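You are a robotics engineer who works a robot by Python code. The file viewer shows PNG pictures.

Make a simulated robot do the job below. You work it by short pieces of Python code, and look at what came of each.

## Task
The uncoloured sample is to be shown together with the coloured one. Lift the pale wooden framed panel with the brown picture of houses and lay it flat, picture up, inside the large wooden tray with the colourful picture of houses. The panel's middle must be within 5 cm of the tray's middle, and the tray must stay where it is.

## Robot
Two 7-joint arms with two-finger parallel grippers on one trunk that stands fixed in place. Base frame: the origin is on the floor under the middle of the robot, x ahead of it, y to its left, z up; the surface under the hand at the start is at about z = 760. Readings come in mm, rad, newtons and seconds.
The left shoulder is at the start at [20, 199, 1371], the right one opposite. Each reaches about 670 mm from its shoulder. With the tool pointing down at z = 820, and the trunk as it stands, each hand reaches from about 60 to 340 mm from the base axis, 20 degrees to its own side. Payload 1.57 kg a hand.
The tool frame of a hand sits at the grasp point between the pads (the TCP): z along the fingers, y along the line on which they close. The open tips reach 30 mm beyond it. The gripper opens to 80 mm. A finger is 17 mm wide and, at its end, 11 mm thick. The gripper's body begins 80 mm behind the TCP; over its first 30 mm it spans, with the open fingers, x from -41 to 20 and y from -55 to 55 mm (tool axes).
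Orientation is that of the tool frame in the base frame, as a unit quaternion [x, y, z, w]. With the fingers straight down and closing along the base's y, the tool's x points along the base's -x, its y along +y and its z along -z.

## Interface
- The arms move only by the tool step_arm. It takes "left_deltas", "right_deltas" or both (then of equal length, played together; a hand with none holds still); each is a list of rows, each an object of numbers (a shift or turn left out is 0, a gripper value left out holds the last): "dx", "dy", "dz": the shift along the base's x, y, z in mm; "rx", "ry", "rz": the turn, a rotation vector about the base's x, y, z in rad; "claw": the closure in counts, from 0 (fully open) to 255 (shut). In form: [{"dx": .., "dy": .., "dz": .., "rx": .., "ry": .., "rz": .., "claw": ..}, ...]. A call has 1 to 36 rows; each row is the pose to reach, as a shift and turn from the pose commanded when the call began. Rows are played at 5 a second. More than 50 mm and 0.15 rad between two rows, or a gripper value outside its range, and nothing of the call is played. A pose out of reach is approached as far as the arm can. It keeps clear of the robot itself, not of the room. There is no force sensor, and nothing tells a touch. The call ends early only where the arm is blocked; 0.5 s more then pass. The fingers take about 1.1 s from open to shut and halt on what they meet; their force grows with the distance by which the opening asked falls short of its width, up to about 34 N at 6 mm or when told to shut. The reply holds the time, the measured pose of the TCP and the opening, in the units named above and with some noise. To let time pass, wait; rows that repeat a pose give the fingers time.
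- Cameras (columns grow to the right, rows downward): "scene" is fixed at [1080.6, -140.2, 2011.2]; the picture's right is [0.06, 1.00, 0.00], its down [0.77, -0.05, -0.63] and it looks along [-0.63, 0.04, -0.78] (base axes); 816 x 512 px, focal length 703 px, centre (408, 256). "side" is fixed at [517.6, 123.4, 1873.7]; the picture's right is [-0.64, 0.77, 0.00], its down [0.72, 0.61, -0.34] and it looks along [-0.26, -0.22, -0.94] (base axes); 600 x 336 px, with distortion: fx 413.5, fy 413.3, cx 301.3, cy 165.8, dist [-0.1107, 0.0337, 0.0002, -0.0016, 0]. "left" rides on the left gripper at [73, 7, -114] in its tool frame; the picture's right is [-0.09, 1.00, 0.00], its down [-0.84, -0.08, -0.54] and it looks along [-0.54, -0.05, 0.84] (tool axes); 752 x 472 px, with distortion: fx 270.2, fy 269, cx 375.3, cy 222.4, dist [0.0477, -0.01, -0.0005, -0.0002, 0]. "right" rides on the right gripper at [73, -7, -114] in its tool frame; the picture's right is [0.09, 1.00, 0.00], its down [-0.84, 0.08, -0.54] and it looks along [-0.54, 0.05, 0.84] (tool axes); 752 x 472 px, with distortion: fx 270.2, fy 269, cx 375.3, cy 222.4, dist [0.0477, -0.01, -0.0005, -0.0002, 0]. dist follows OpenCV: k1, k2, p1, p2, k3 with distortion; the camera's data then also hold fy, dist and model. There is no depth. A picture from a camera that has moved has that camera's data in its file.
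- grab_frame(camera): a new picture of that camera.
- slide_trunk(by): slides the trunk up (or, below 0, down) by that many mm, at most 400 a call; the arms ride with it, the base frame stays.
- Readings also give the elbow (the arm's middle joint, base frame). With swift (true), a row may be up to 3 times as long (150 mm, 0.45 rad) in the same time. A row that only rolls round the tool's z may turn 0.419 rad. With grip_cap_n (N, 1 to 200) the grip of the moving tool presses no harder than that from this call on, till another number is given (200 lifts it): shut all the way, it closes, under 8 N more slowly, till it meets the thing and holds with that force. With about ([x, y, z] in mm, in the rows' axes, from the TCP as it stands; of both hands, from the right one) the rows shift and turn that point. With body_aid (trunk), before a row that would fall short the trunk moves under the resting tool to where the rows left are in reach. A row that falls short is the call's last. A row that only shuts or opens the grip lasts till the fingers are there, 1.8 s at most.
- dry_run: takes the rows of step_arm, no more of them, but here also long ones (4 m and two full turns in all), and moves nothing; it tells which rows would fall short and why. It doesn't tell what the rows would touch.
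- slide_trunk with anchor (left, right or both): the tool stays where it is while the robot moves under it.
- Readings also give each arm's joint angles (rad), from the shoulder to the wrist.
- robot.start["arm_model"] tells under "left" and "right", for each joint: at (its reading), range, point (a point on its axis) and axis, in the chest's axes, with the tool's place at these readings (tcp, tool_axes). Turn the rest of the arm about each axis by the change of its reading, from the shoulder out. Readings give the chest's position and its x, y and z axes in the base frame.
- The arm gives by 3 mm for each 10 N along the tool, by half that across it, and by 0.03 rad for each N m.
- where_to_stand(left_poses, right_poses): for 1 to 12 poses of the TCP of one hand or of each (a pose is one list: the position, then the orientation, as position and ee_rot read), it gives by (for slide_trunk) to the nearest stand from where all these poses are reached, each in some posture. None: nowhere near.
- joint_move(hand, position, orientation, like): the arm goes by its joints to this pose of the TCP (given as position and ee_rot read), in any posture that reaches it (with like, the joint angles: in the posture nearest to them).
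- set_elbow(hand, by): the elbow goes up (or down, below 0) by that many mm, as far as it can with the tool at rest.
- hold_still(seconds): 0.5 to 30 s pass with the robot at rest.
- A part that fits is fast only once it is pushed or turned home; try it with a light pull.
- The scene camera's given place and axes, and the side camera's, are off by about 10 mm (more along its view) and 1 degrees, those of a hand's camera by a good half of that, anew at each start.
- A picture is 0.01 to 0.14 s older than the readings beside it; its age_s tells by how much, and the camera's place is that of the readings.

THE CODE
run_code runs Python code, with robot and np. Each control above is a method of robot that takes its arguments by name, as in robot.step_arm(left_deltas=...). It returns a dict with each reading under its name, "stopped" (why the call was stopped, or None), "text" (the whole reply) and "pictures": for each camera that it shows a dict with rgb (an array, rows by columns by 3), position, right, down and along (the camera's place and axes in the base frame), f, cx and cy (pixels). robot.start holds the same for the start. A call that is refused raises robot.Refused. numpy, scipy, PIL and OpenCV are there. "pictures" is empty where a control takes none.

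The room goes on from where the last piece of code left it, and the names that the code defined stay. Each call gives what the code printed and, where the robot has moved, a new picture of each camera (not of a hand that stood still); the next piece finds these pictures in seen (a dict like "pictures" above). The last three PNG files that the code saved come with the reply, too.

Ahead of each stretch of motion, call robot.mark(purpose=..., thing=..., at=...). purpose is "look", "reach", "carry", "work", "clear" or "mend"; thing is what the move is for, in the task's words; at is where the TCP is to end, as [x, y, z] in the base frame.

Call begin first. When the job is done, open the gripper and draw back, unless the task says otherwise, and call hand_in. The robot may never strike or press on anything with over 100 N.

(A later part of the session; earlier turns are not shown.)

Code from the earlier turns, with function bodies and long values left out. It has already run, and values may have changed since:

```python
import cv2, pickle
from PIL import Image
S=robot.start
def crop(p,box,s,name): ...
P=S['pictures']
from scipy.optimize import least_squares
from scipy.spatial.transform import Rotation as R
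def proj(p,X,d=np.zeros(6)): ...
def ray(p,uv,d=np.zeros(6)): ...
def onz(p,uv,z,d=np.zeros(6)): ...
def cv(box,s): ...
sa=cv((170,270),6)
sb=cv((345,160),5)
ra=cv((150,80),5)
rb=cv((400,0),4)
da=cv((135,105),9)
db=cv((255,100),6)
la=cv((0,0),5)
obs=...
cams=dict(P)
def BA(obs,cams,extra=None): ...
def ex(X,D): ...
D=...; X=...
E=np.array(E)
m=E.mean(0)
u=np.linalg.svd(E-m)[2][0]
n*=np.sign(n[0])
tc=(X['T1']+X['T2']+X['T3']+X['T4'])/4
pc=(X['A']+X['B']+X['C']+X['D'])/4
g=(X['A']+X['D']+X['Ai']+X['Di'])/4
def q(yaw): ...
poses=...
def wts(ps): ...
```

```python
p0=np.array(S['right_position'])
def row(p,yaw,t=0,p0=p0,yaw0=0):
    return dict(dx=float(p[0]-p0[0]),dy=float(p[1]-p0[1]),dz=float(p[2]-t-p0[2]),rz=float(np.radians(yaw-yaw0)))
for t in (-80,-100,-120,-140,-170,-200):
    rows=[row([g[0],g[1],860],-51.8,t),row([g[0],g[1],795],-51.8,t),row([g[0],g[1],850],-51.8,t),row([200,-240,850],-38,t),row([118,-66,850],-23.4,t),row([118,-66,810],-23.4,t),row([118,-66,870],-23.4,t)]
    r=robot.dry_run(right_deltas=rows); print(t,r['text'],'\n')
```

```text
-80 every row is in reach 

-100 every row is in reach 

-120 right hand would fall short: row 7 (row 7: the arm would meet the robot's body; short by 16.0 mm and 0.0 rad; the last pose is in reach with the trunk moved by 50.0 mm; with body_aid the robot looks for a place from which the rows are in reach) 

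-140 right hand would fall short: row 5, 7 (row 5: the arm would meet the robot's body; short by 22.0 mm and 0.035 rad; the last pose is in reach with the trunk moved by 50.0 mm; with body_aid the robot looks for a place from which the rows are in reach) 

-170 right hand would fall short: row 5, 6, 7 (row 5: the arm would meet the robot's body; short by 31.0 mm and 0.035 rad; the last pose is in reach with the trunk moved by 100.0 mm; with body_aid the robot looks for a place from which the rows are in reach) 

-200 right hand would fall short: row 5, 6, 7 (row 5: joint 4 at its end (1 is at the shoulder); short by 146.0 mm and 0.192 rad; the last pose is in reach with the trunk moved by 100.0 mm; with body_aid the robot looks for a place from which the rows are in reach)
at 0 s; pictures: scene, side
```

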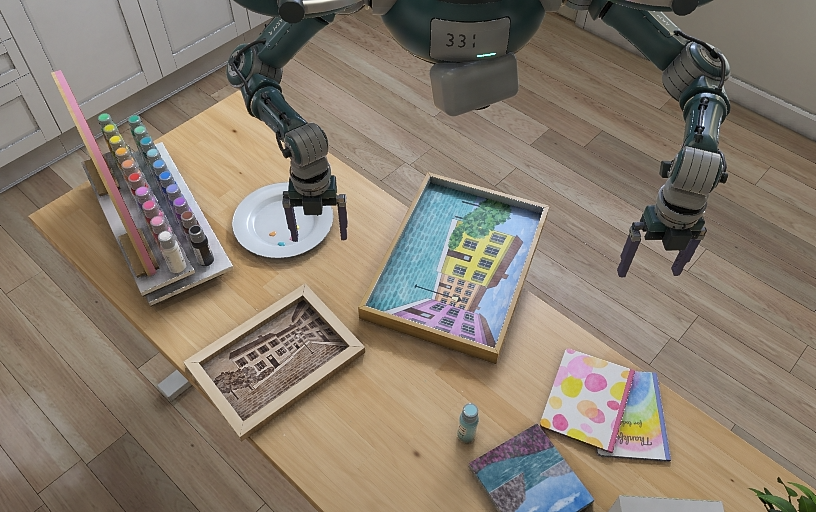

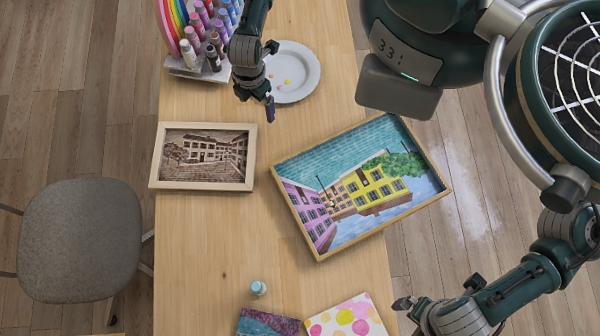

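```python
crop(P['scene'],(30,50,350,330),4,'a.png')
crop(P['side'],(140,0,340,130),6,'b.png')
nAD=np.array([np.cos(np.radians(38.1)),np.sin(np.radians(38.1)),0]); uAD=np.array([nAD[1],-nAD[0],0])
for nm,uv,z in [('rack c1',(232,265),780),('rack c2',(150,303),780),('plate',(283,257),775),('black bottle',(196,230),860),('white bottle',(165,237),870),('rainbow foot',(152,274),800)]:
    x=onz(P['scene'],uv,z,D['scene']); print(nm,x,'rel n,u',((x-g)@nAD).round(),((x-g)@uAD).round())
```

```text
rack c1 [ 142.1 -474.9  780. ] rel n,u -155.0 -54.0
rack c2 [ 235.2 -635.3  780. ] rel n,u -181.0 129.0
plate [ 120.7 -366.2  775. ] rel n,u -105.0 -153.0
black bottle [ 107.1 -539.1  860. ] rel n,u -222.0 -25.0
white bottle [ 132.1 -597.3  870. ] rel n,u -238.0 36.0
rainbow foot [ 174.5 -636.2  800. ] rel n,u -229.0 93.0
at 0 s; pictures: a.png, b.png
```

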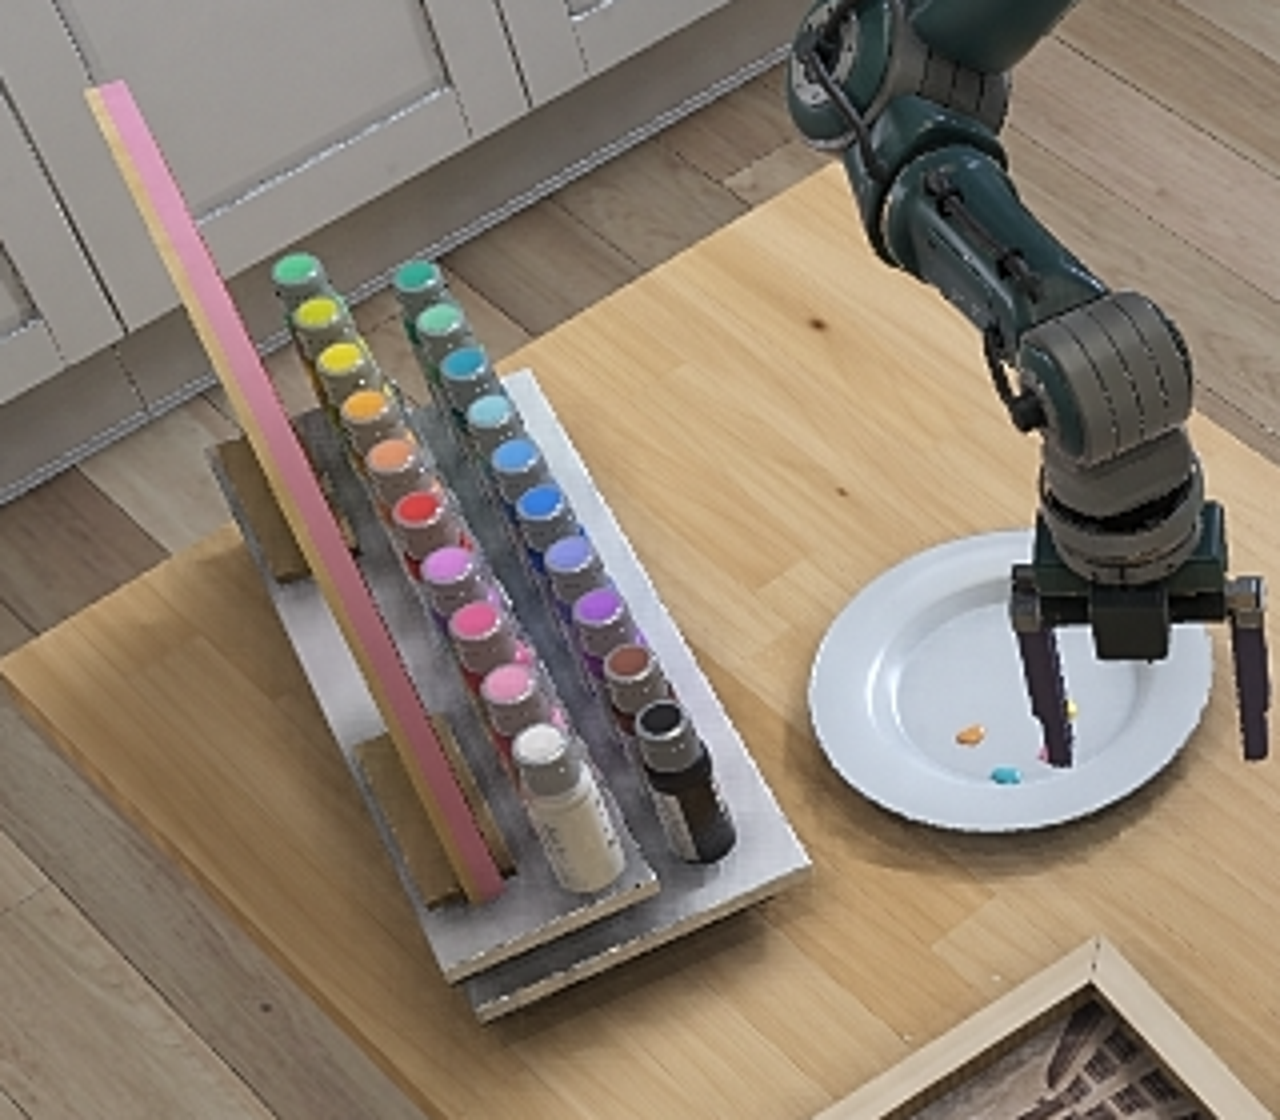

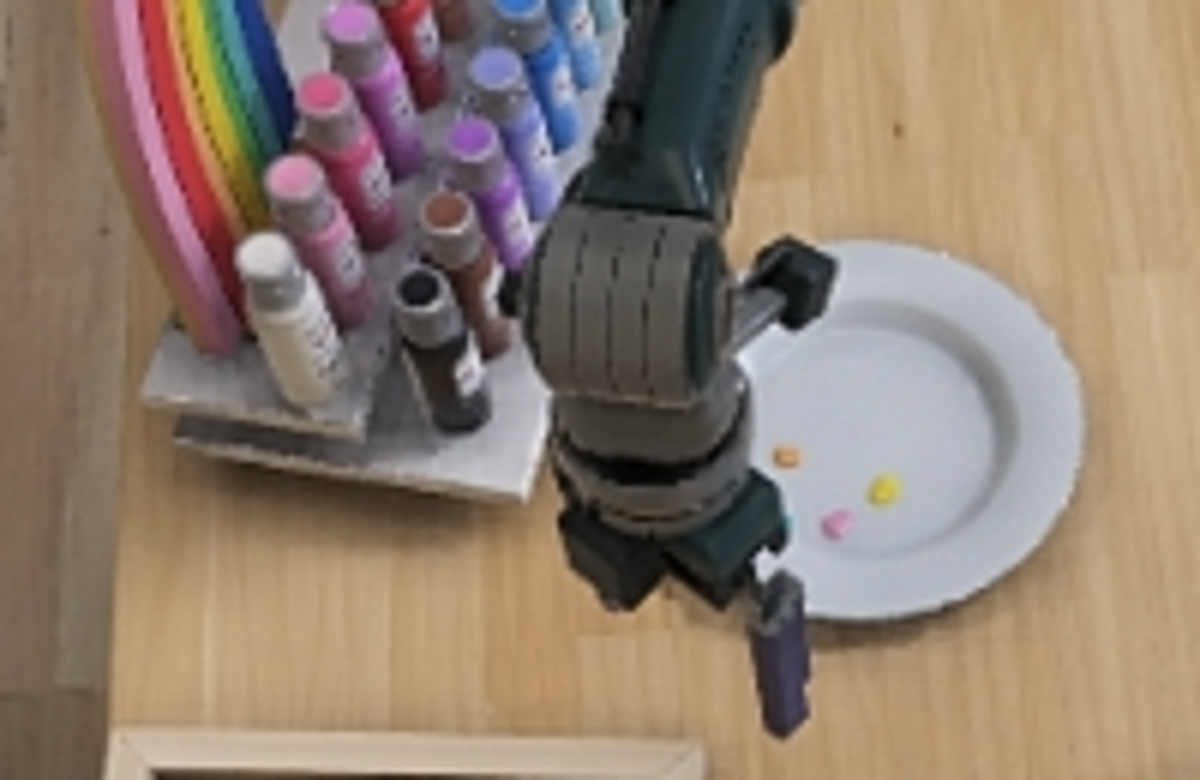

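```python
def yaw_of(qq):
    m=(R.from_quat(qq)*R.from_quat([0,1,0,0]).inv()); return m.as_euler('zyx',degrees=True)
def ease(n): 
    t=np.arange(1,n+1)/n; return t*t*(3-2*t)
pre=np.array([g[0],g[1],835.])
robot.mark(purpose='reach',thing='pale wooden framed panel',at=[float(a) for a in pre])
r=robot.slide_trunk(by=-95); print(r['text'])
p=np.array(r['right_position']); y0=yaw_of(r['right_ee_rot'])[0]
rows=[]
for s_ in ease(11):
    d=(pre-p)*np.array([s_,s_,s_**1.5])
    rows.append(dict(dx=d[0],dy=d[1],dz=d[2],rz=np.radians(-51.8-y0)*s_,claw=round(90*s_)))
rows=[{k:float(v) for k,v in w.items()} for w in rows]
dr=robot.dry_run(right_deltas=rows); print(dr['text'])
if 'every row' in dr['text']:
    r=robot.step_arm(right_deltas=rows); print(r['text']); print(yaw_of(r['right_ee_rot']))
```

```text
time_s: 1.8
left_position: [396.1, 295.5, 991.9]
left_ee_rot: [0.0, 1.0, -0.001, 0.0]
left_finger_gap: 80.1
left_joint angles: [1.066, 0.82, -1.047, 1.314, 1.211, -1.614, 0.398]
left_elbow: [186.3, 357.0, 1199.4]
right_position: [225.9, -265.0, 898.2]
right_ee_rot: [-0.001, 1.0, -0.002, 0.0]
right_finger_gap: 80.0
right_joint angles: [-0.098, 0.819, -0.272, 2.105, 0.742, -1.669, 0.56]
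right_elbow: [27.5, -367.2, 1104.2]
trunk travel left (down, up): [-651.0, 589.0]
chest position: [0.2, -0.3, 1277.5]
chest axes: [[1.0, 0.0, 0.0], [0.0, 1.0, 0.0], [0.0, 0.0, 1.0]]
every row is in reach
time_s: 4.7
left_position: [396.9, 296.0, 990.1]
left_ee_rot: [0.0, 1.0, -0.001, 0.0]
left_finger_gap: 80.1
left_joint angles: [1.066, 0.82, -1.049, 1.314, 1.21, -1.613, 0.398]
left_elbow: [186.3, 357.0, 1199.4]
right_position: [298.5, -423.1, 835.2]
right_ee_rot: [0.439, 0.898, 0.002, 0.0]
right_finger_gap: 52.0
right_joint angles: [0.283, 0.696, -0.101, 1.037, 0.714, -1.377, 0.641]
right_elbow: [97.0, -350.4, 1105.3]
right joints allow a turn about the tool's z of: [3.142, -3.84]
trunk travel left (down, up): [-651.0, 589.0]
chest position: [0.2, -0.3, 1277.5]
chest axes: [[1.0, 0.0, 0.0], [0.0, 1.0, 0.0], [0.0, 0.0, 1.0]]
[-52.1  -0.1   0.2]
at 5 s; pictures: scene, right, left, side
```

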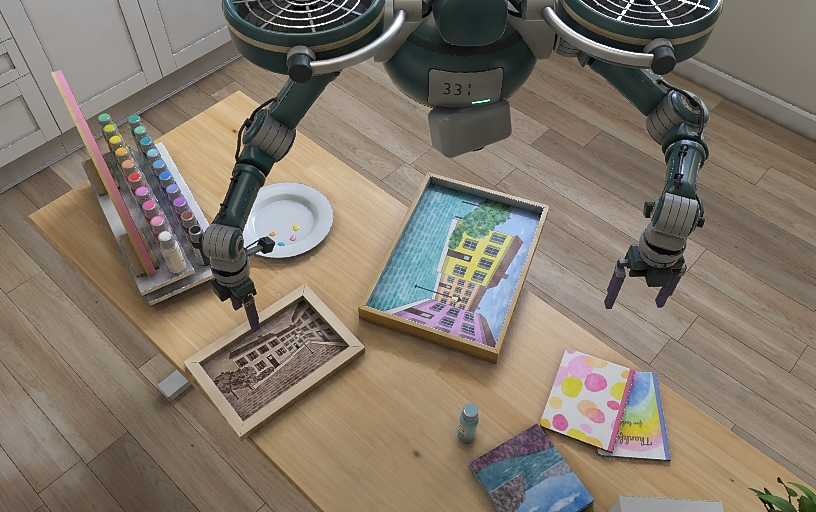

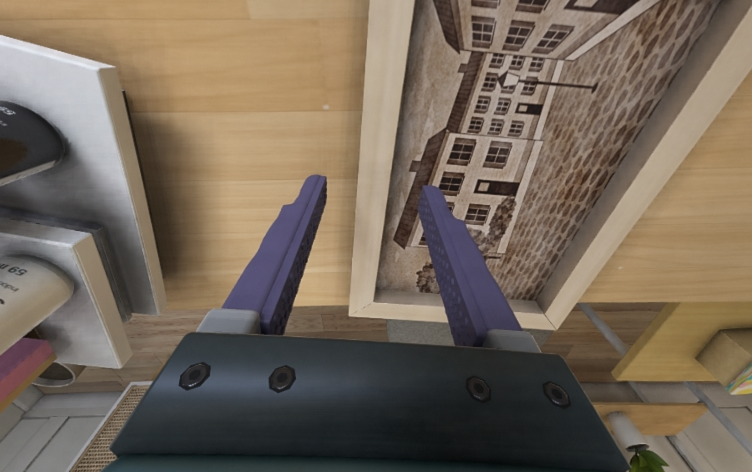

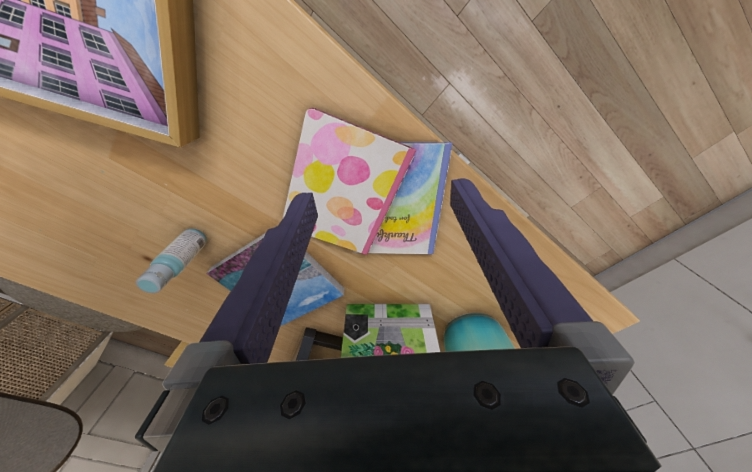

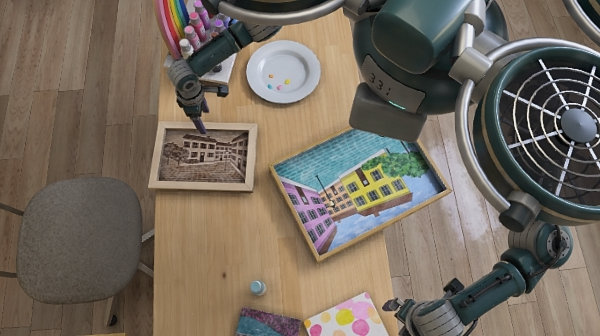

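```python
P2=dict(seen); r_pre=r
print({a:b for a,b in P2['right'].items() if a!='rgb'})
crop(P2['right'],(300,0,620,200),4,'a.png')
crop(P2['right'],(320,160,640,350),4,'b.png')
for n in ['C','D','Ci','Di','plamp','proof','pchim','w1','w2','w3']: print(n,proj(P2['right'],X[n]))
```

```text
{'position': array([ 248.7, -370.1,  949.2]), 'right': array([0.7, 0.7, 0. ]), 'down': array([ 0.6, -0.6,  0.5]), 'along': array([ 0.4, -0.4, -0.8]), 'f': 270.2, 'cx': 375.3, 'cy': 222.4, 'fy': 269.0, 'dist': array([ 0., -0., -0., -0.,  0.]), 'model': 'radial', 'age_s': 0.094}
C [559.7 329.7]
D [350.6 315.9]
Ci [547.  312.5]
Di [373.6 301.2]
plamp [598.5  84.1]
proof [404.4 248.2]
pchim [414.4 164.6]
w1 [320.7 -13.4]
w2 [324.3 104.9]
w3 [624.5 267.7]
at 5 s; pictures: a.png, b.png
```

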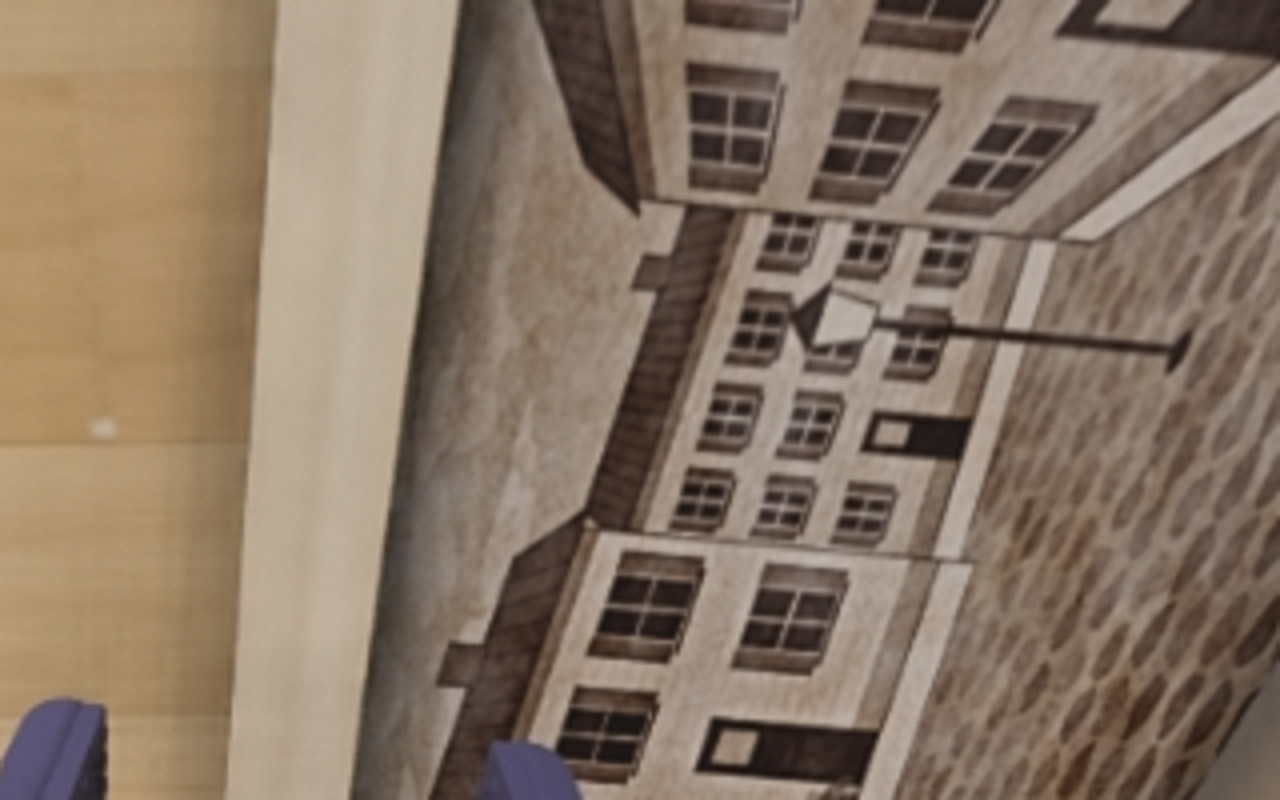

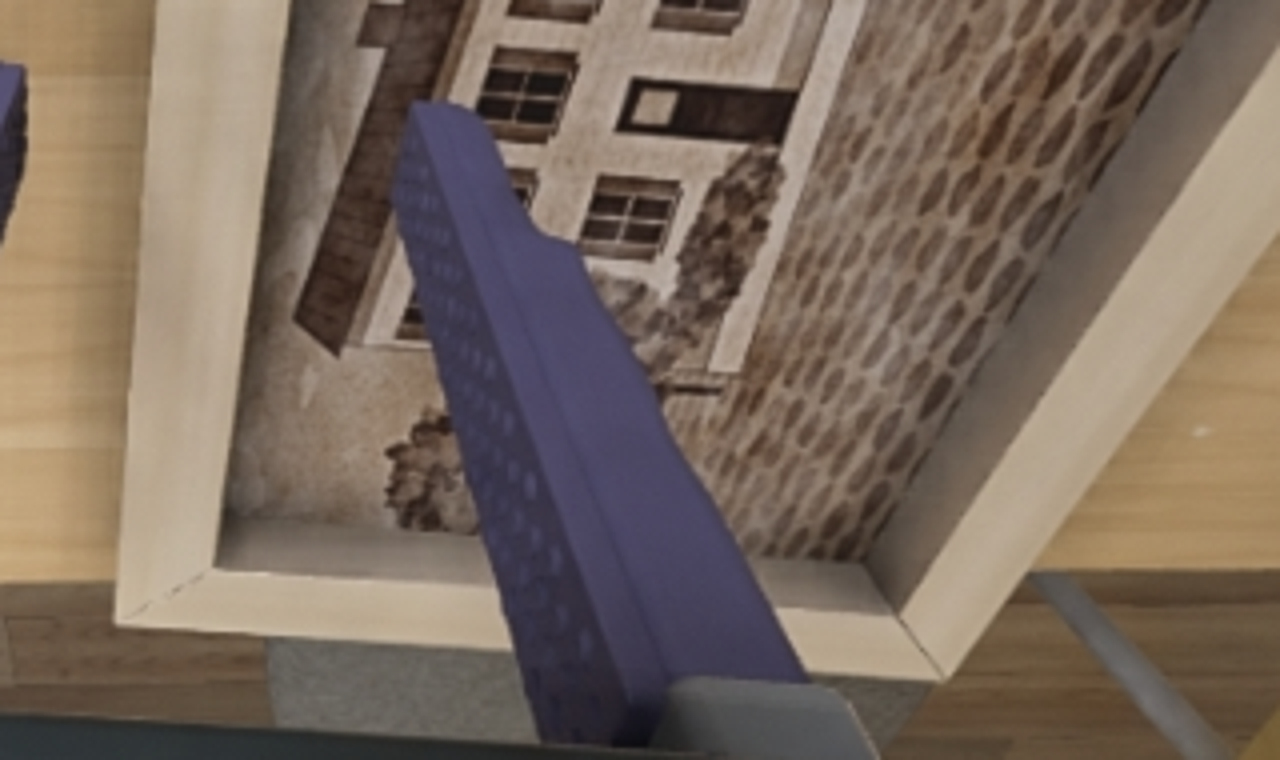

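```python
ea=cv((300,0),4); eb=cv((320,160),4)
obs2={k:dict(v) for k,v in obs.items()}
for n,uv in dict(C=eb(946,682),D=eb(115,625),Ci=eb(898,615),Di=eb(216,568),plamp=ea(1178,352),proof=eb(338,357),pchim=ea(455,666),w2=ea(103,429),w3=eb(1201,432)).items(): obs2[n]['right2']=uv
obs2['Cf']=dict(right2=eb(864,562),right=ra(603,990))
obs2['tchim']['left2']=None; del obs2['tchim']['left2']
cams2=dict(P); cams2['right2']=P2['right']
def Mx(p): return np.array([p['right'],p['down'],p['along']],float)
def ex2(X,D):
    r=ex(X,D)
    a,b=Mx(cams2['right']),Mx(cams2['right2'])
    r+=list((a@D['right'][:3]-b@D['right2'][:3])/0.9)+list((a@D['right'][3:]-b@D['right2'][3:])/0.002)
    r+=[(X['Cf'][2]-X['plamp'][2])/1.0]
    return r
X2,D2,s=BA(obs2,cams2,ex2); print(s.cost)
for n in X2: print(n,X2[n])
for c in D2: print(c,D2[c][:3],np.degrees(D2[c][3:]))
g2=(X2['A']+X2['D']+X2['Ai']+X2['Di'])/4; v=X2['D']-X2['A']; print(g2,np.degrees(np.arctan2(v[1],v[0])))
Rt=R.from_quat(r_pre['right_ee_rot']); tp=np.array(r_pre['right_position'])
for y in (-26,26):
    for x in (0,4,8.5): print(y,x,proj(P2['right'],tp+Rt.apply([x,y,30]),D2['right2']),proj(P2['right'],tp+Rt.apply([x,y,30])))
print(ea(104,706),eb(413,102))
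for uv in [ea(277,10),ea(457,10),ea(228,790),ea(353,790),eb(115,625),eb(216,568)]:
    print(Rt.inv().apply(onz(P2['right'],uv,X2['D'][2],D2['right2'])-tp))
```

```text
54.75374523084856
A [ 199.  -313.7  779. ]
B [ 361.4 -188.6  779.2]
C [ 541.4 -419.2  779.5]
D [ 379.5 -544.7  779.5]
Ai [ 230.  -317.7  779.9]
Bi [ 358.1 -218.9  779.6]
Ci [ 509.7 -414.6  779.7]
Di [ 382.6 -514.   779.7]
Bb [ 362.1 -189.3  759. ]
plamp [ 360.6 -294.6  764.7]
proof [ 368.  -459.3  764.6]
pchim [ 317.7 -402.4  764.3]
T1 [ 278.7 -198.6  798.7]
T2 [397.3  74.2 798.4]
T3 [ 16.8 239.4 798.4]
T1b [ 279.7 -199.2  759.8]
T2b [398.1  73.6 759.7]
tlamp [214.1 -78.  776.3]
tdoor [142.4  37.6 776.2]
tdoor2 [288.3 -61.9 776.4]
tchim [276.   49.4 776.2]
w1 [ 211.8 -371.6  759.6]
w2 [ 247.3 -415.7  759.4]
w3 [ 531.4 -341.3  759.1]
Cf [ 505.6 -415.1  766.5]
scene [ 4.  -1.5 -7.8] [ 0.2 -1.3  0.8]
right [-0.3 -0.8  2.2] [0.1 0.2 0.2]
left [-0.6  0.2 -0.9] [-0.1  0.1 -0.5]
side [-0.8  1.  -0.2] [-0.2 -0.3 -0.5]
right2 [-0.9 -0.2  1.5] [0.2 0.1 0.2]
[ 297.8 -422.5  779.5] -51.98834781285495
-26 0 [331.7 190.6] [330.8 190. ]
-26 4 [331.7 184.5] [330.8 183.8]
-26 8.5 [331.8 177.4] [330.8 176.6]
26 0 [418.2 198. ] [418.2 197.3]
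26 4 [419.4 192.1] [419.4 191.3]
26 8.5 [420.8 185.2] [420.8 184.3]
(326.0, 176.5) (423.25, 185.5)
[ 90.  -11.5  55.9]
[92.1 10.2 55.9]
[-16.6 -11.4  55.7]
[-14.5  10.6  55.8]
[-145.8  -11.6   55.4]
[-123.8   10.7   55.6]
at 5 s; pictures: none, as the robot has not moved
```

```python
robot.mark(purpose='reach',thing='pale wooden framed panel',at=[298.,-422.5,796.])
rows=[dict(dz=float(-39.3*s_),claw=90.) for s_ in ease(5)]+[dict(dz=-39.3,claw=255.)]
r=robot.step_arm(right_deltas=rows); print(r['text']); print(yaw_of(r['right_ee_rot'])); r_g=r
```

```text
time_s: 6.9
left_position: [397.0, 296.1, 990.2]
left_ee_rot: [0.0, 1.0, -0.001, 0.0]
left_finger_gap: 80.1
left_joint angles: [1.066, 0.82, -1.049, 1.314, 1.21, -1.613, 0.398]
left_elbow: [186.3, 357.0, 1199.4]
right_position: [296.7, -423.3, 795.2]
right_ee_rot: [0.438, 0.899, 0.001, 0.001]
right_finger_gap: 21.6
right_joint angles: [0.38, 0.618, -0.143, 0.747, 0.681, -1.203, 0.525]
right_elbow: [116.9, -333.0, 1101.0]
right joints allow a turn about the tool's z of: [2.967, -3.665]
trunk travel left (down, up): [-651.0, 589.0]
chest position: [0.2, -0.3, 1277.5]
chest axes: [[1.0, 0.0, 0.0001], [0.0, 1.0, 0.0], [-0.0001, 0.0, 1.0]]
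[-52.   -0.2   0.1]
at 7 s; pictures: scene, right, side
```

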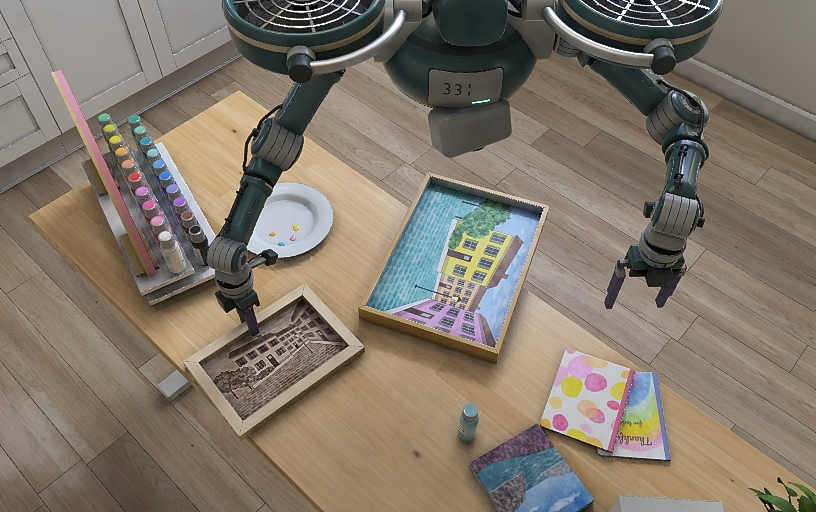

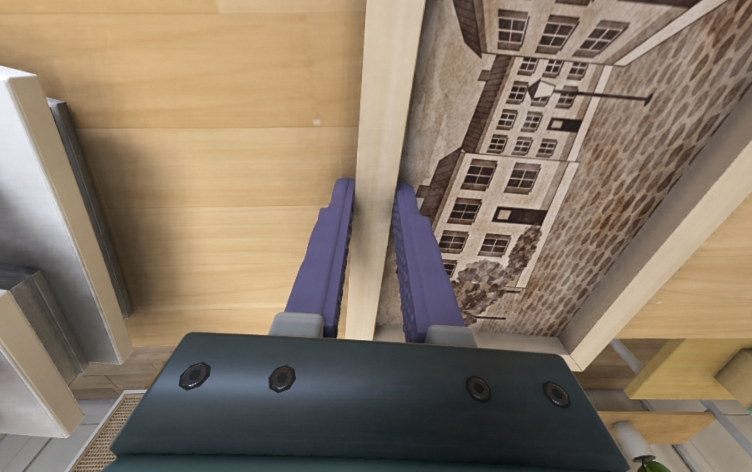

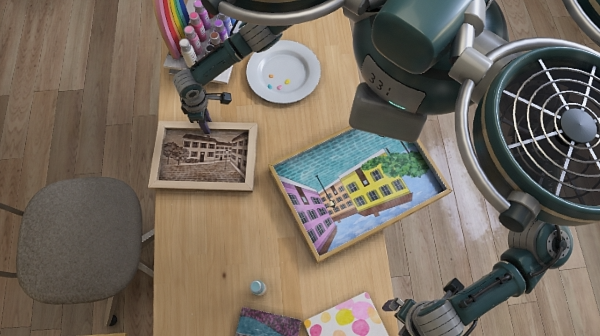

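```python
P3=dict(seen)
robot.mark(purpose='carry',thing='pale wooden framed panel',at=[297.,-423.,840.])
rows=[dict(dz=float(45*s_)) for s_ in ease(7)]
r=robot.step_arm(right_deltas=rows); print(r['text']); print(yaw_of(r['right_ee_rot'])); r_l=r
```

```text
time_s: 9.0
left_position: [396.7, 296.2, 990.1]
left_ee_rot: [0.0, 1.0, -0.001, 0.0]
left_finger_gap: 80.1
left_joint angles: [1.066, 0.82, -1.049, 1.314, 1.21, -1.613, 0.398]
left_elbow: [186.3, 357.0, 1199.4]
right_position: [296.9, -423.2, 841.3]
right_ee_rot: [0.439, 0.898, -0.001, -0.001]
right_finger_gap: 21.6
right_joint angles: [0.271, 0.707, -0.091, 1.079, 0.714, -1.41, 0.654]
right_elbow: [93.6, -350.3, 1106.0]
right joints allow a turn about the tool's z of: [3.316, -3.84]
trunk travel left (down, up): [-651.0, 589.0]
chest position: [0.1, -0.2, 1277.5]
chest axes: [[1.0, 0.0, -0.0002], [0.0, 1.0, 0.0002], [0.0002, -0.0002, 1.0]]
[-52.1   0.2  -0.1]
at 9 s; pictures: scene, right, side
```

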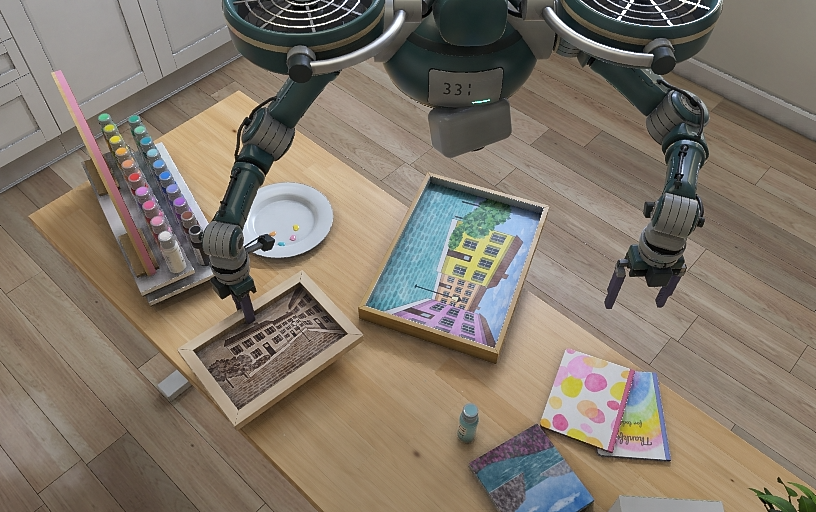

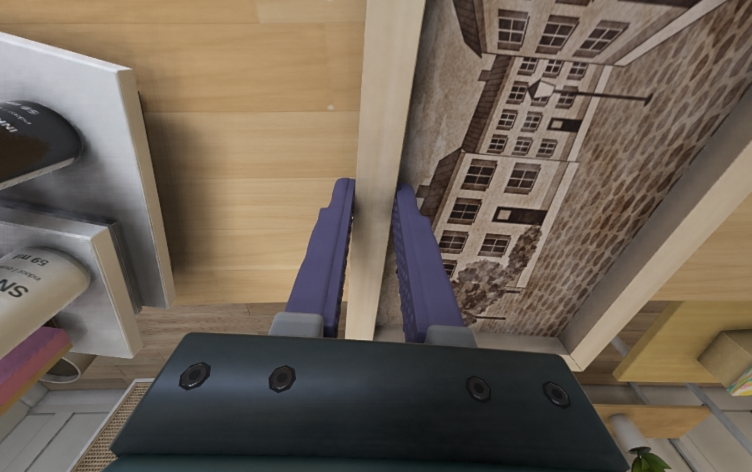

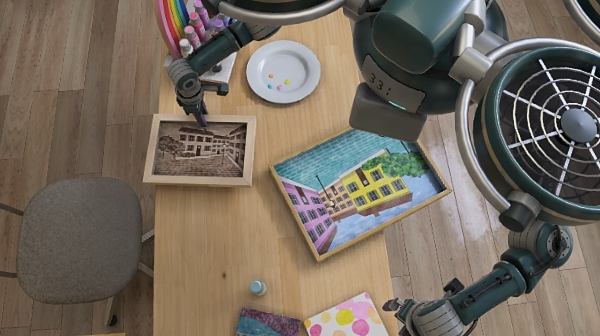

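```python
P4=dict(seen)
X2['T4']=X2['T1']+X2['T3']-X2['T2']
tc=(X2['T1']+X2['T3'])/2; pc=(X2['A']+X2['B']+X2['C']+X2['D'])/4
tu=np.array([np.cos(np.radians(-23.5)),np.sin(np.radians(-23.5)),0])
turn=np.radians(28.4)
p=np.array([297.0,-423.2,840.7])
off=R.from_euler('z',turn).apply(pc-p); off[2]=0
tgt=tc+7*tu-off; tgt[2]=838; print(tc,tgt,'bottle',onz(P['scene'],(467,438),760,D2['scene']))
N=22; rows=[]
for i in range(1,N+1):
    t=np.clip((i-0.5)/(N-2.0),0,1); s_=t*t*(3-2*t)
    a=np.clip(i/4.5,0,1); up=21*a*a*(3-2*a)
    b=np.clip((i-(N-5))/5,0,1); dn=(p[2]+21-tgt[2])*b*b*(3-2*b)
    rows.append(dict(dx=float((tgt[0]-p[0])*s_),dy=float((tgt[1]-p[1])*s_),dz=float(up-dn),rz=float(turn*s_)))
for w in rows:
    Rz=R.from_euler('z',w['rz']); q_=p+[w['dx'],w['dy'],w['dz']]
    print(q_,'bottom',round(q_[2]-36),'B',(q_+Rz.apply(X2['B']-p))[:2],'C',(q_+Rz.apply(X2['C']-p))[:2],'D',(q_+Rz.apply(X2['D']-p))[:2])
dr=robot.dry_run(right_deltas=rows); print(dr['text'])
if 'every row' in dr['text']:
    robot.mark(purpose='carry',thing='pale wooden framed panel',at=[float(tgt[0]),float(tgt[1]),812.])
    r=robot.step_arm(right_deltas=rows); print(r['text']); print(yaw_of(r['right_ee_rot'])); r_c=r
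```

```text
[147.8  20.4 798.5] [116.7 -67.1 838. ] bottle [553.1  -0.4 760. ]
[ 296.7 -422.5  843.4] bottom 807 B [ 360.9 -187.9] C [ 541.  -418.3] D [ 379.3 -543.9]
[ 294.1 -417.5  849.5] bottom 813 B [ 356.7 -182.4] C [ 538.4 -411.5] D [ 377.6 -538.3]
[ 289.3 -407.9  856.3] bottom 820 B [ 348.7 -172. ] C [ 533.5 -398.7] D [ 374.3 -527.6]
[ 282.4 -394.3  861. ] bottom 825 B [ 337.3 -157.3] C [ 526.4 -380.5] D [ 369.7 -512.3]
[ 273.7 -377.2  861.7] bottom 826 B [ 323. -139.] C [ 517.3 -357.6] D [ 363.8 -493.2]
[ 263.6 -357.2  861.7] bottom 826 B [ 306.2 -117.7] C [ 506.6 -330.8] D [ 356.9 -470.6]
[ 252.2 -334.8  861.7] bottom 826 B [287.4 -94.1] C [ 494.3 -300.8] D [ 349.  -445.2]
[ 239.9 -310.5  861.7] bottom 826 B [266.9 -68.8] C [ 480.7 -268.4] D [ 340.4 -417.6]
[ 227.  -284.9  861.7] bottom 826 B [245.3 -42.3] C [ 466.1 -234.2] D [ 331.2 -388.3]
[ 213.6 -258.5  861.7] bottom 826 B [223.  -15.4] C [ 450.6 -199. ] D [ 321.5 -358. ]
[ 200.1 -231.8  861.7] bottom 826 B [200.5  11.5] C [ 434.8 -163.6] D [ 311.6 -327.2]
[ 186.7 -205.4  861.7] bottom 826 B [178.1  37.7] C [ 418.7 -128.6] D [ 301.7 -296.7]
[ 173.7 -179.8  861.7] bottom 826 B [156.5  62.9] C [402.9 -94.7] D [ 291.9 -266.9]
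[ 161.4 -155.5  861.7] bottom 826 B [136.   86.4] C [387.6 -62.8] D [ 282.5 -238.6]
[ 150.1 -133.1  861.7] bottom 826 B [117.1 108. ] C [373.2 -33.3] D [ 273.7 -212.3]
[ 139.9 -113.   861.7] bottom 826 B [100.3 127. ] C [360.2  -7.2] D [ 265.7 -188.8]
[131.3 -96.  861.7] bottom 826 B [ 86. 143.] C [349.   15.1] D [ 258.8 -168.8]
[124.4 -82.4 859.2] bottom 823 B [ 74.6 155.7] C [340.   32.8] D [ 253.3 -152.7]
[119.6 -72.8 853.4] bottom 817 B [ 66.5 164.6] C [333.5  45.3] D [ 249.3 -141.4]
[117.  -67.7 846.3] bottom 810 B [ 62.3 169.3] C [330.2  51.8] D [ 247.3 -135.5]
[116.7 -67.1 840.5] bottom 804 B [ 61.8 169.9] C [329.7  52.7] D [ 247.  -134.7]
[116.7 -67.1 838. ] bottom 802 B [ 61.8 169.9] C [329.7  52.7] D [ 247.  -134.7]
every row is in reach
time_s: 13.7
left_position: [396.8, 296.1, 990.1]
left_ee_rot: [0.0, 1.0, -0.001, 0.0]
left_finger_gap: 80.1
left_joint angles: [1.066, 0.82, -1.047, 1.314, 1.211, -1.614, 0.398]
left_elbow: [186.3, 357.0, 1199.4]
right_position: [117.6, -67.1, 838.5]
right_ee_rot: [0.201, 0.98, 0.0, -0.002]
right_finger_gap: 21.6
right_joint angles: [-0.255, 0.25, -0.859, 2.072, -0.031, -1.717, 1.288]
right_elbow: [-24.6, -241.6, 1043.0]
right joints allow a turn about the tool's z of: [1.571, -5.934]
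trunk travel left (down, up): [-651.0, 589.0]
chest position: [0.2, -0.3, 1277.0]
chest axes: [[1.0, 0.0, -0.0001], [0.0, 1.0, 0.0], [0.0001, 0.0, 1.0]]
[-23.2   0.2   0. ]
at 14 s; pictures: scene, right, side
```

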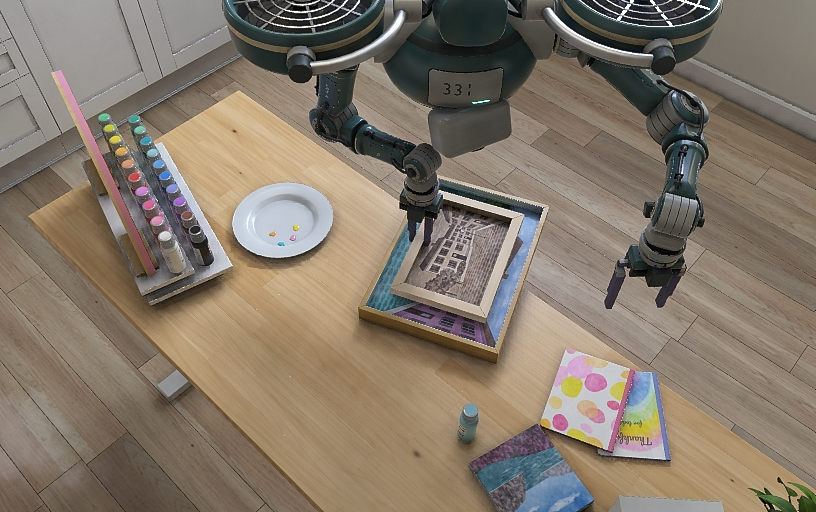

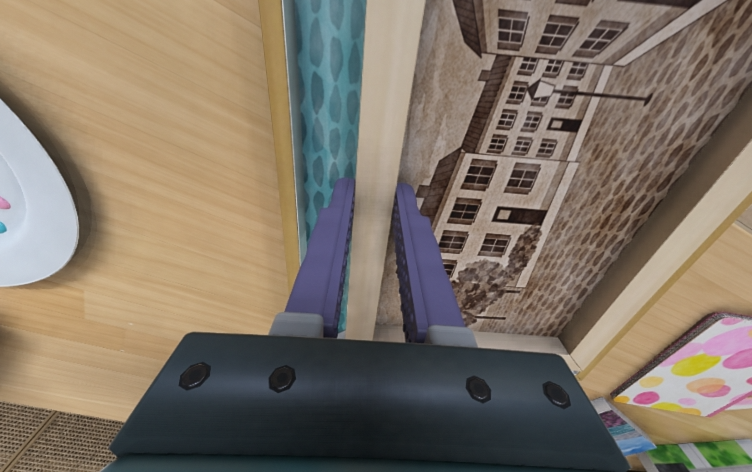

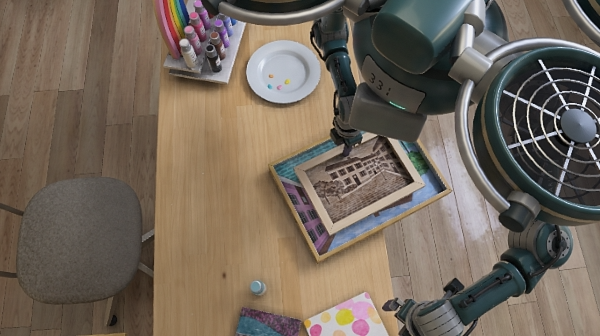

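```python
P5=dict(seen)
Rt=R.from_quat(r_c['right_ee_rot']); tp=np.array(r_c['right_position'])
dd=D2['right2']; Ma,Mb=Mx(P2['right']),Mx(P5['right']); d5=np.r_[Mb.T@Ma@dd[:3],Mb.T@Ma@dd[3:]]
gaps=[Rt.inv().apply(onz(P5['right'],uv,798.5,d5)-tp) for uv in [(281,3),(300,255)]]
print('inner rim in tool frame',gaps)
cs=np.array([onz(P5['scene'],uv,822,D2['scene']) for uv in [(391,287),(486,319),(524,214)]]); print(cs,(cs[0]+cs[2])/2)
if all(-60<g_[1]<-38 for g_ in gaps):
    rows=[dict(dz=float(-25.8*s_)) for s_ in ease(6)]
    r=robot.step_arm(right_deltas=rows); print(r['text']); print(yaw_of(r['right_ee_rot'])); r_p=r
```

```text
inner rim in tool frame [array([ 85.6, -49.4,  40.4]), array([-59.8, -49.7,  39.8])]
[[ 246.2 -131.4  822. ]
 [ 332.4   55.   822. ]
 [  59.5  171.8  822. ]] [152.8  20.2 822. ]
time_s: 15.2
left_position: [396.9, 296.1, 990.1]
left_ee_rot: [0.0, 1.0, -0.001, 0.0]
left_finger_gap: 80.1
left_joint angles: [1.066, 0.82, -1.047, 1.314, 1.211, -1.614, 0.398]
left_elbow: [186.3, 357.0, 1199.4]
right_position: [118.0, -67.0, 813.0]
right_ee_rot: [0.203, 0.979, 0.002, 0.001]
right_finger_gap: 21.6
right_joint angles: [-0.257, 0.253, -0.853, 1.957, -0.031, -1.597, 1.286]
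right_elbow: [-21.7, -239.4, 1042.7]
right joints allow a turn about the tool's z of: [1.571, -5.76]
trunk travel left (down, up): [-651.0, 589.0]
chest position: [0.2, -0.3, 1277.0]
chest axes: [[1.0, 0.0, 0.0], [0.0, 1.0, 0.0], [0.0, 0.0, 1.0]]
[-23.4  -0.2   0.2]
at 15 s; pictures: scene, right, side
```

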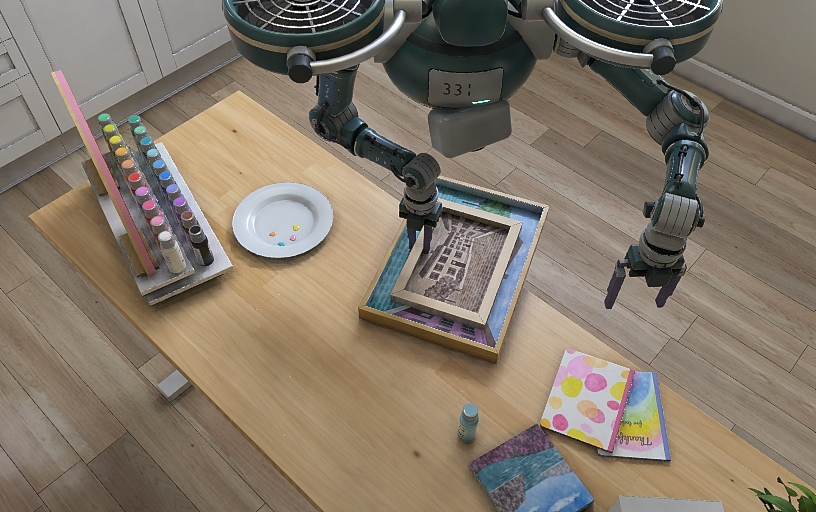

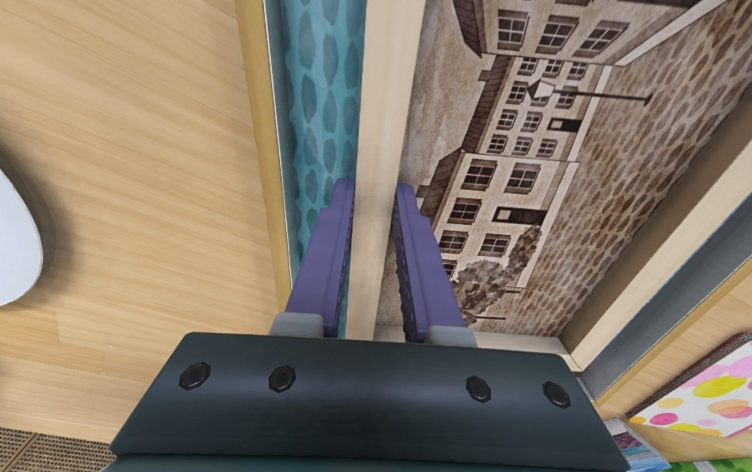

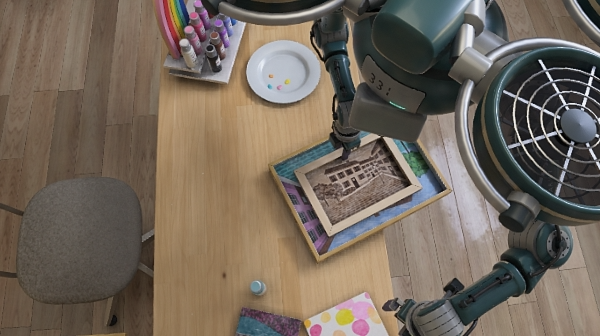

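```python
P6=dict(seen)
rows=[dict(claw=122.)]
path=[(0,0,6),(0,0,22),(3,-6,42),(14,-28,57),(34,-64,70),(56,-104,80),(74,-138,86),(84,-156,88),(86,-160,88)]
rows+=[dict(dx=float(a),dy=float(b),dz=float(c),claw=122.) for a,b,c in path]
dr=robot.dry_run(right_deltas=rows); print(dr['text'])
if 'every row' in dr['text']:
    robot.mark(purpose='clear',thing='pale wooden framed panel',at=[204.,-227.,900.])
    for w,c in zip(rows[5:],(100,65,30,0,0)): w['claw']=float(c)
    r=robot.step_arm(right_deltas=rows); print(r['text'])
```

```text
every row is in reach
time_s: 18.0
left_position: [396.9, 296.1, 990.1]
left_ee_rot: [0.0, 1.0, -0.001, 0.0]
left_finger_gap: 80.1
left_joint angles: [1.066, 0.82, -1.047, 1.316, 1.211, -1.614, 0.398]
left_elbow: [186.3, 357.0, 1199.4]
right_position: [203.5, -229.8, 900.9]
right_ee_rot: [0.201, 0.98, -0.001, 0.0]
right_finger_gap: 79.9
right_joint angles: [-0.176, 0.634, -0.251, 2.236, 0.567, -1.817, 0.974]
right_elbow: [13.1, -337.1, 1077.4]
right joints allow a turn about the tool's z of: [2.618, -4.538]
trunk travel left (down, up): [-651.0, 589.0]
chest position: [-0.2, -0.1, 1276.8]
chest axes: [[1.0, 0.0, 0.0], [0.0, 1.0, 0.0], [0.0, 0.0, 1.0]]
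at 18 s; pictures: scene, right, side
```

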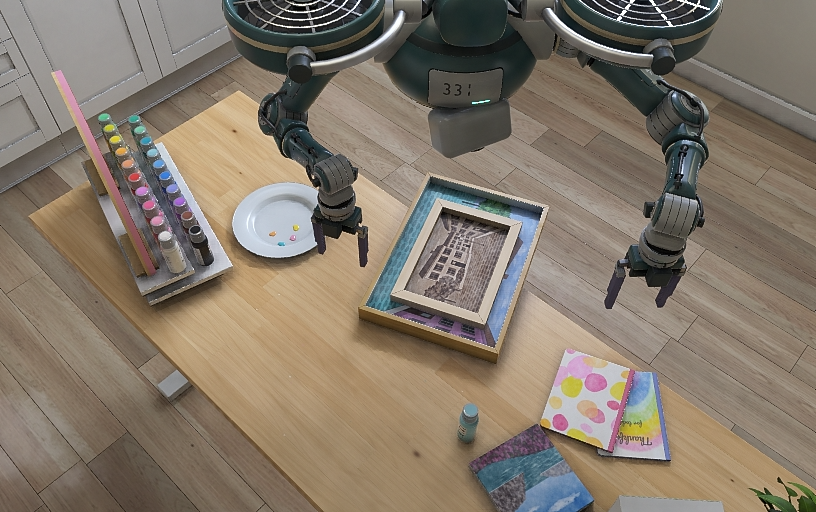

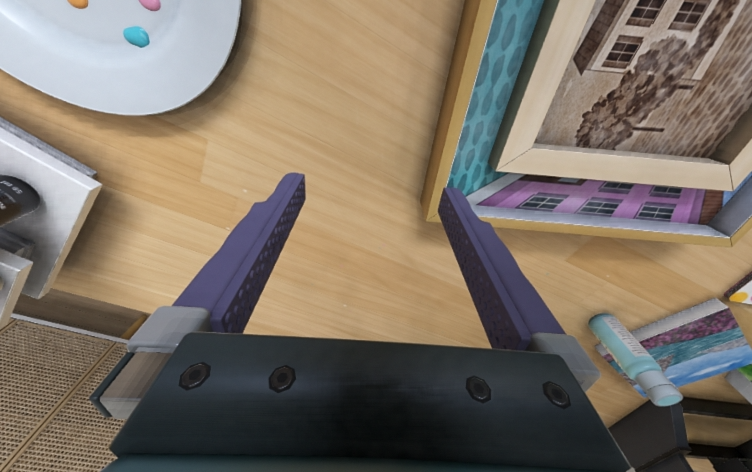

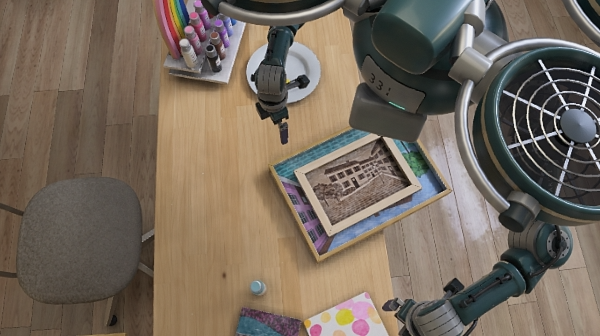

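```python
P7=dict(seen)
crop(P7['scene'],(345,160,565,375),5,'a.png')
cs=np.array([onz(P7['scene'],uv,796.5,D2['scene']) for uv in [(391,296),(485,327),(522,223),(438,198)]])
print(cs,'middle',cs.mean(0),'offset',np.linalg.norm((cs.mean(0)-tc)[:2]))
a=np.asarray(P['scene']['rgb']).astype(float); b=np.asarray(P7['scene']['rgb']).astype(float)
Image.fromarray(np.clip(np.abs(a-b)*3,0,255).astype(np.uint8)).resize((1224,768)).save('b.png')
```

```text
[[ 251.  -131.9  796.5]
 [ 335.1   55.   796.5]
 [  64.1  170.   796.5]
 [ -20.3  -13.9  796.5]] middle [157.5  19.8 796.5] offset 9.705868222457797
at 18 s; pictures: a.png, b.png
```

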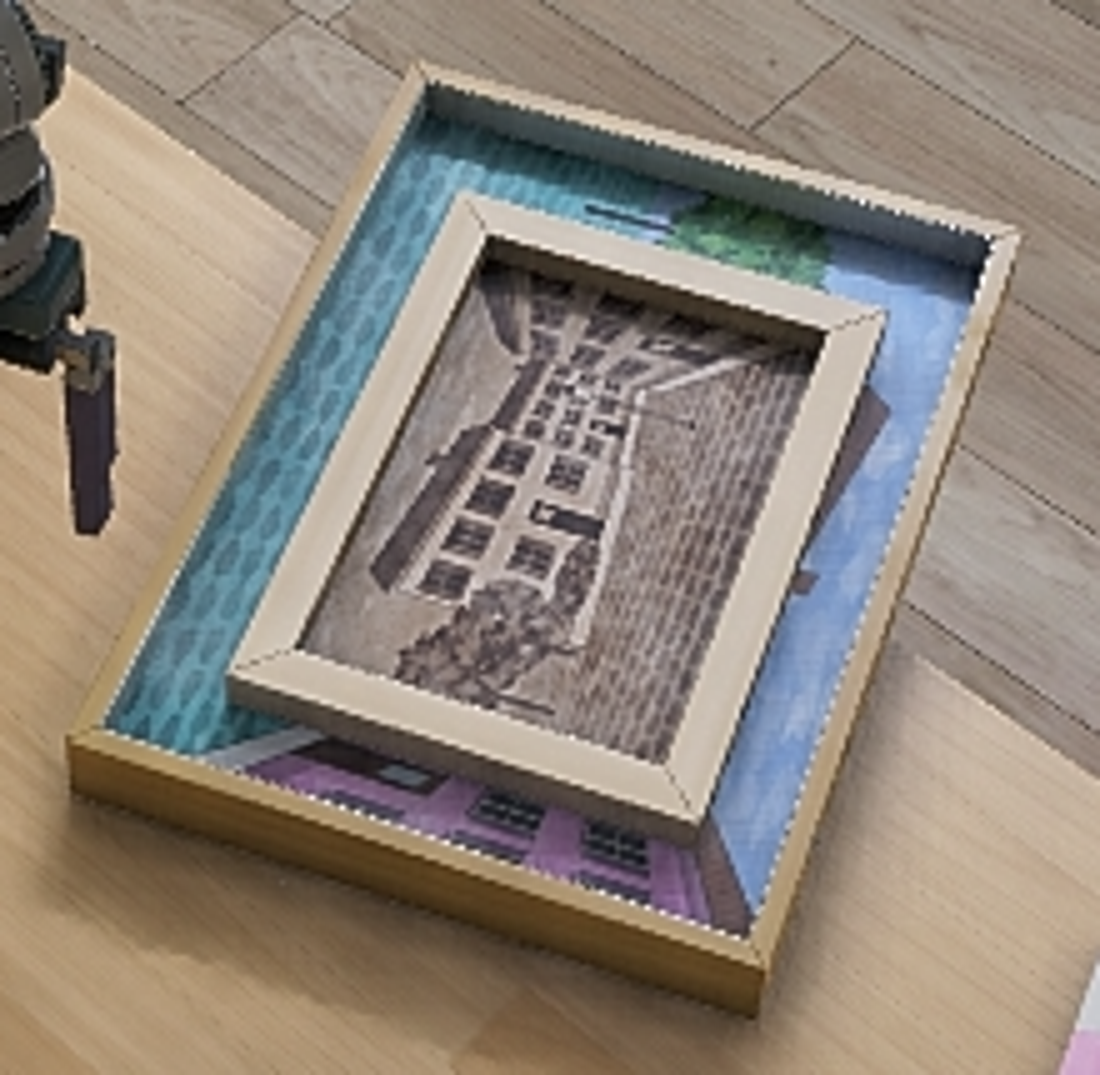

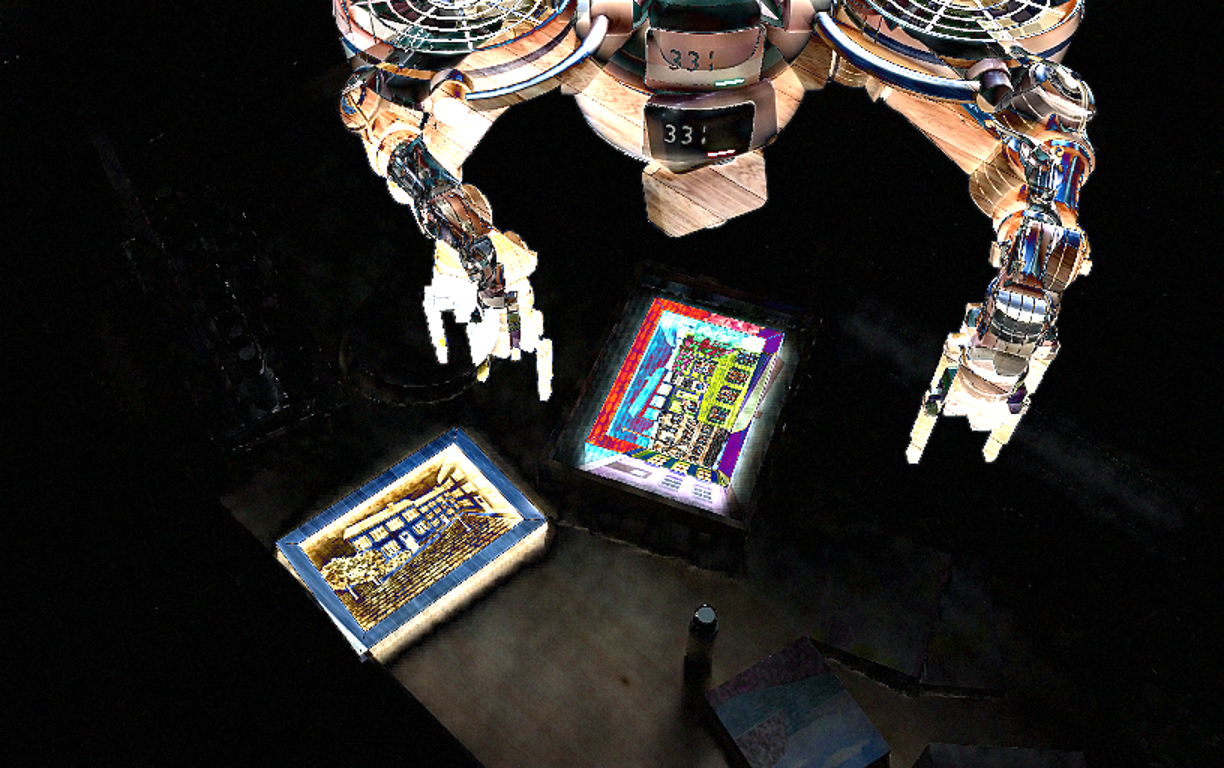

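Request:
hand_in()

```text
Handed in.
```

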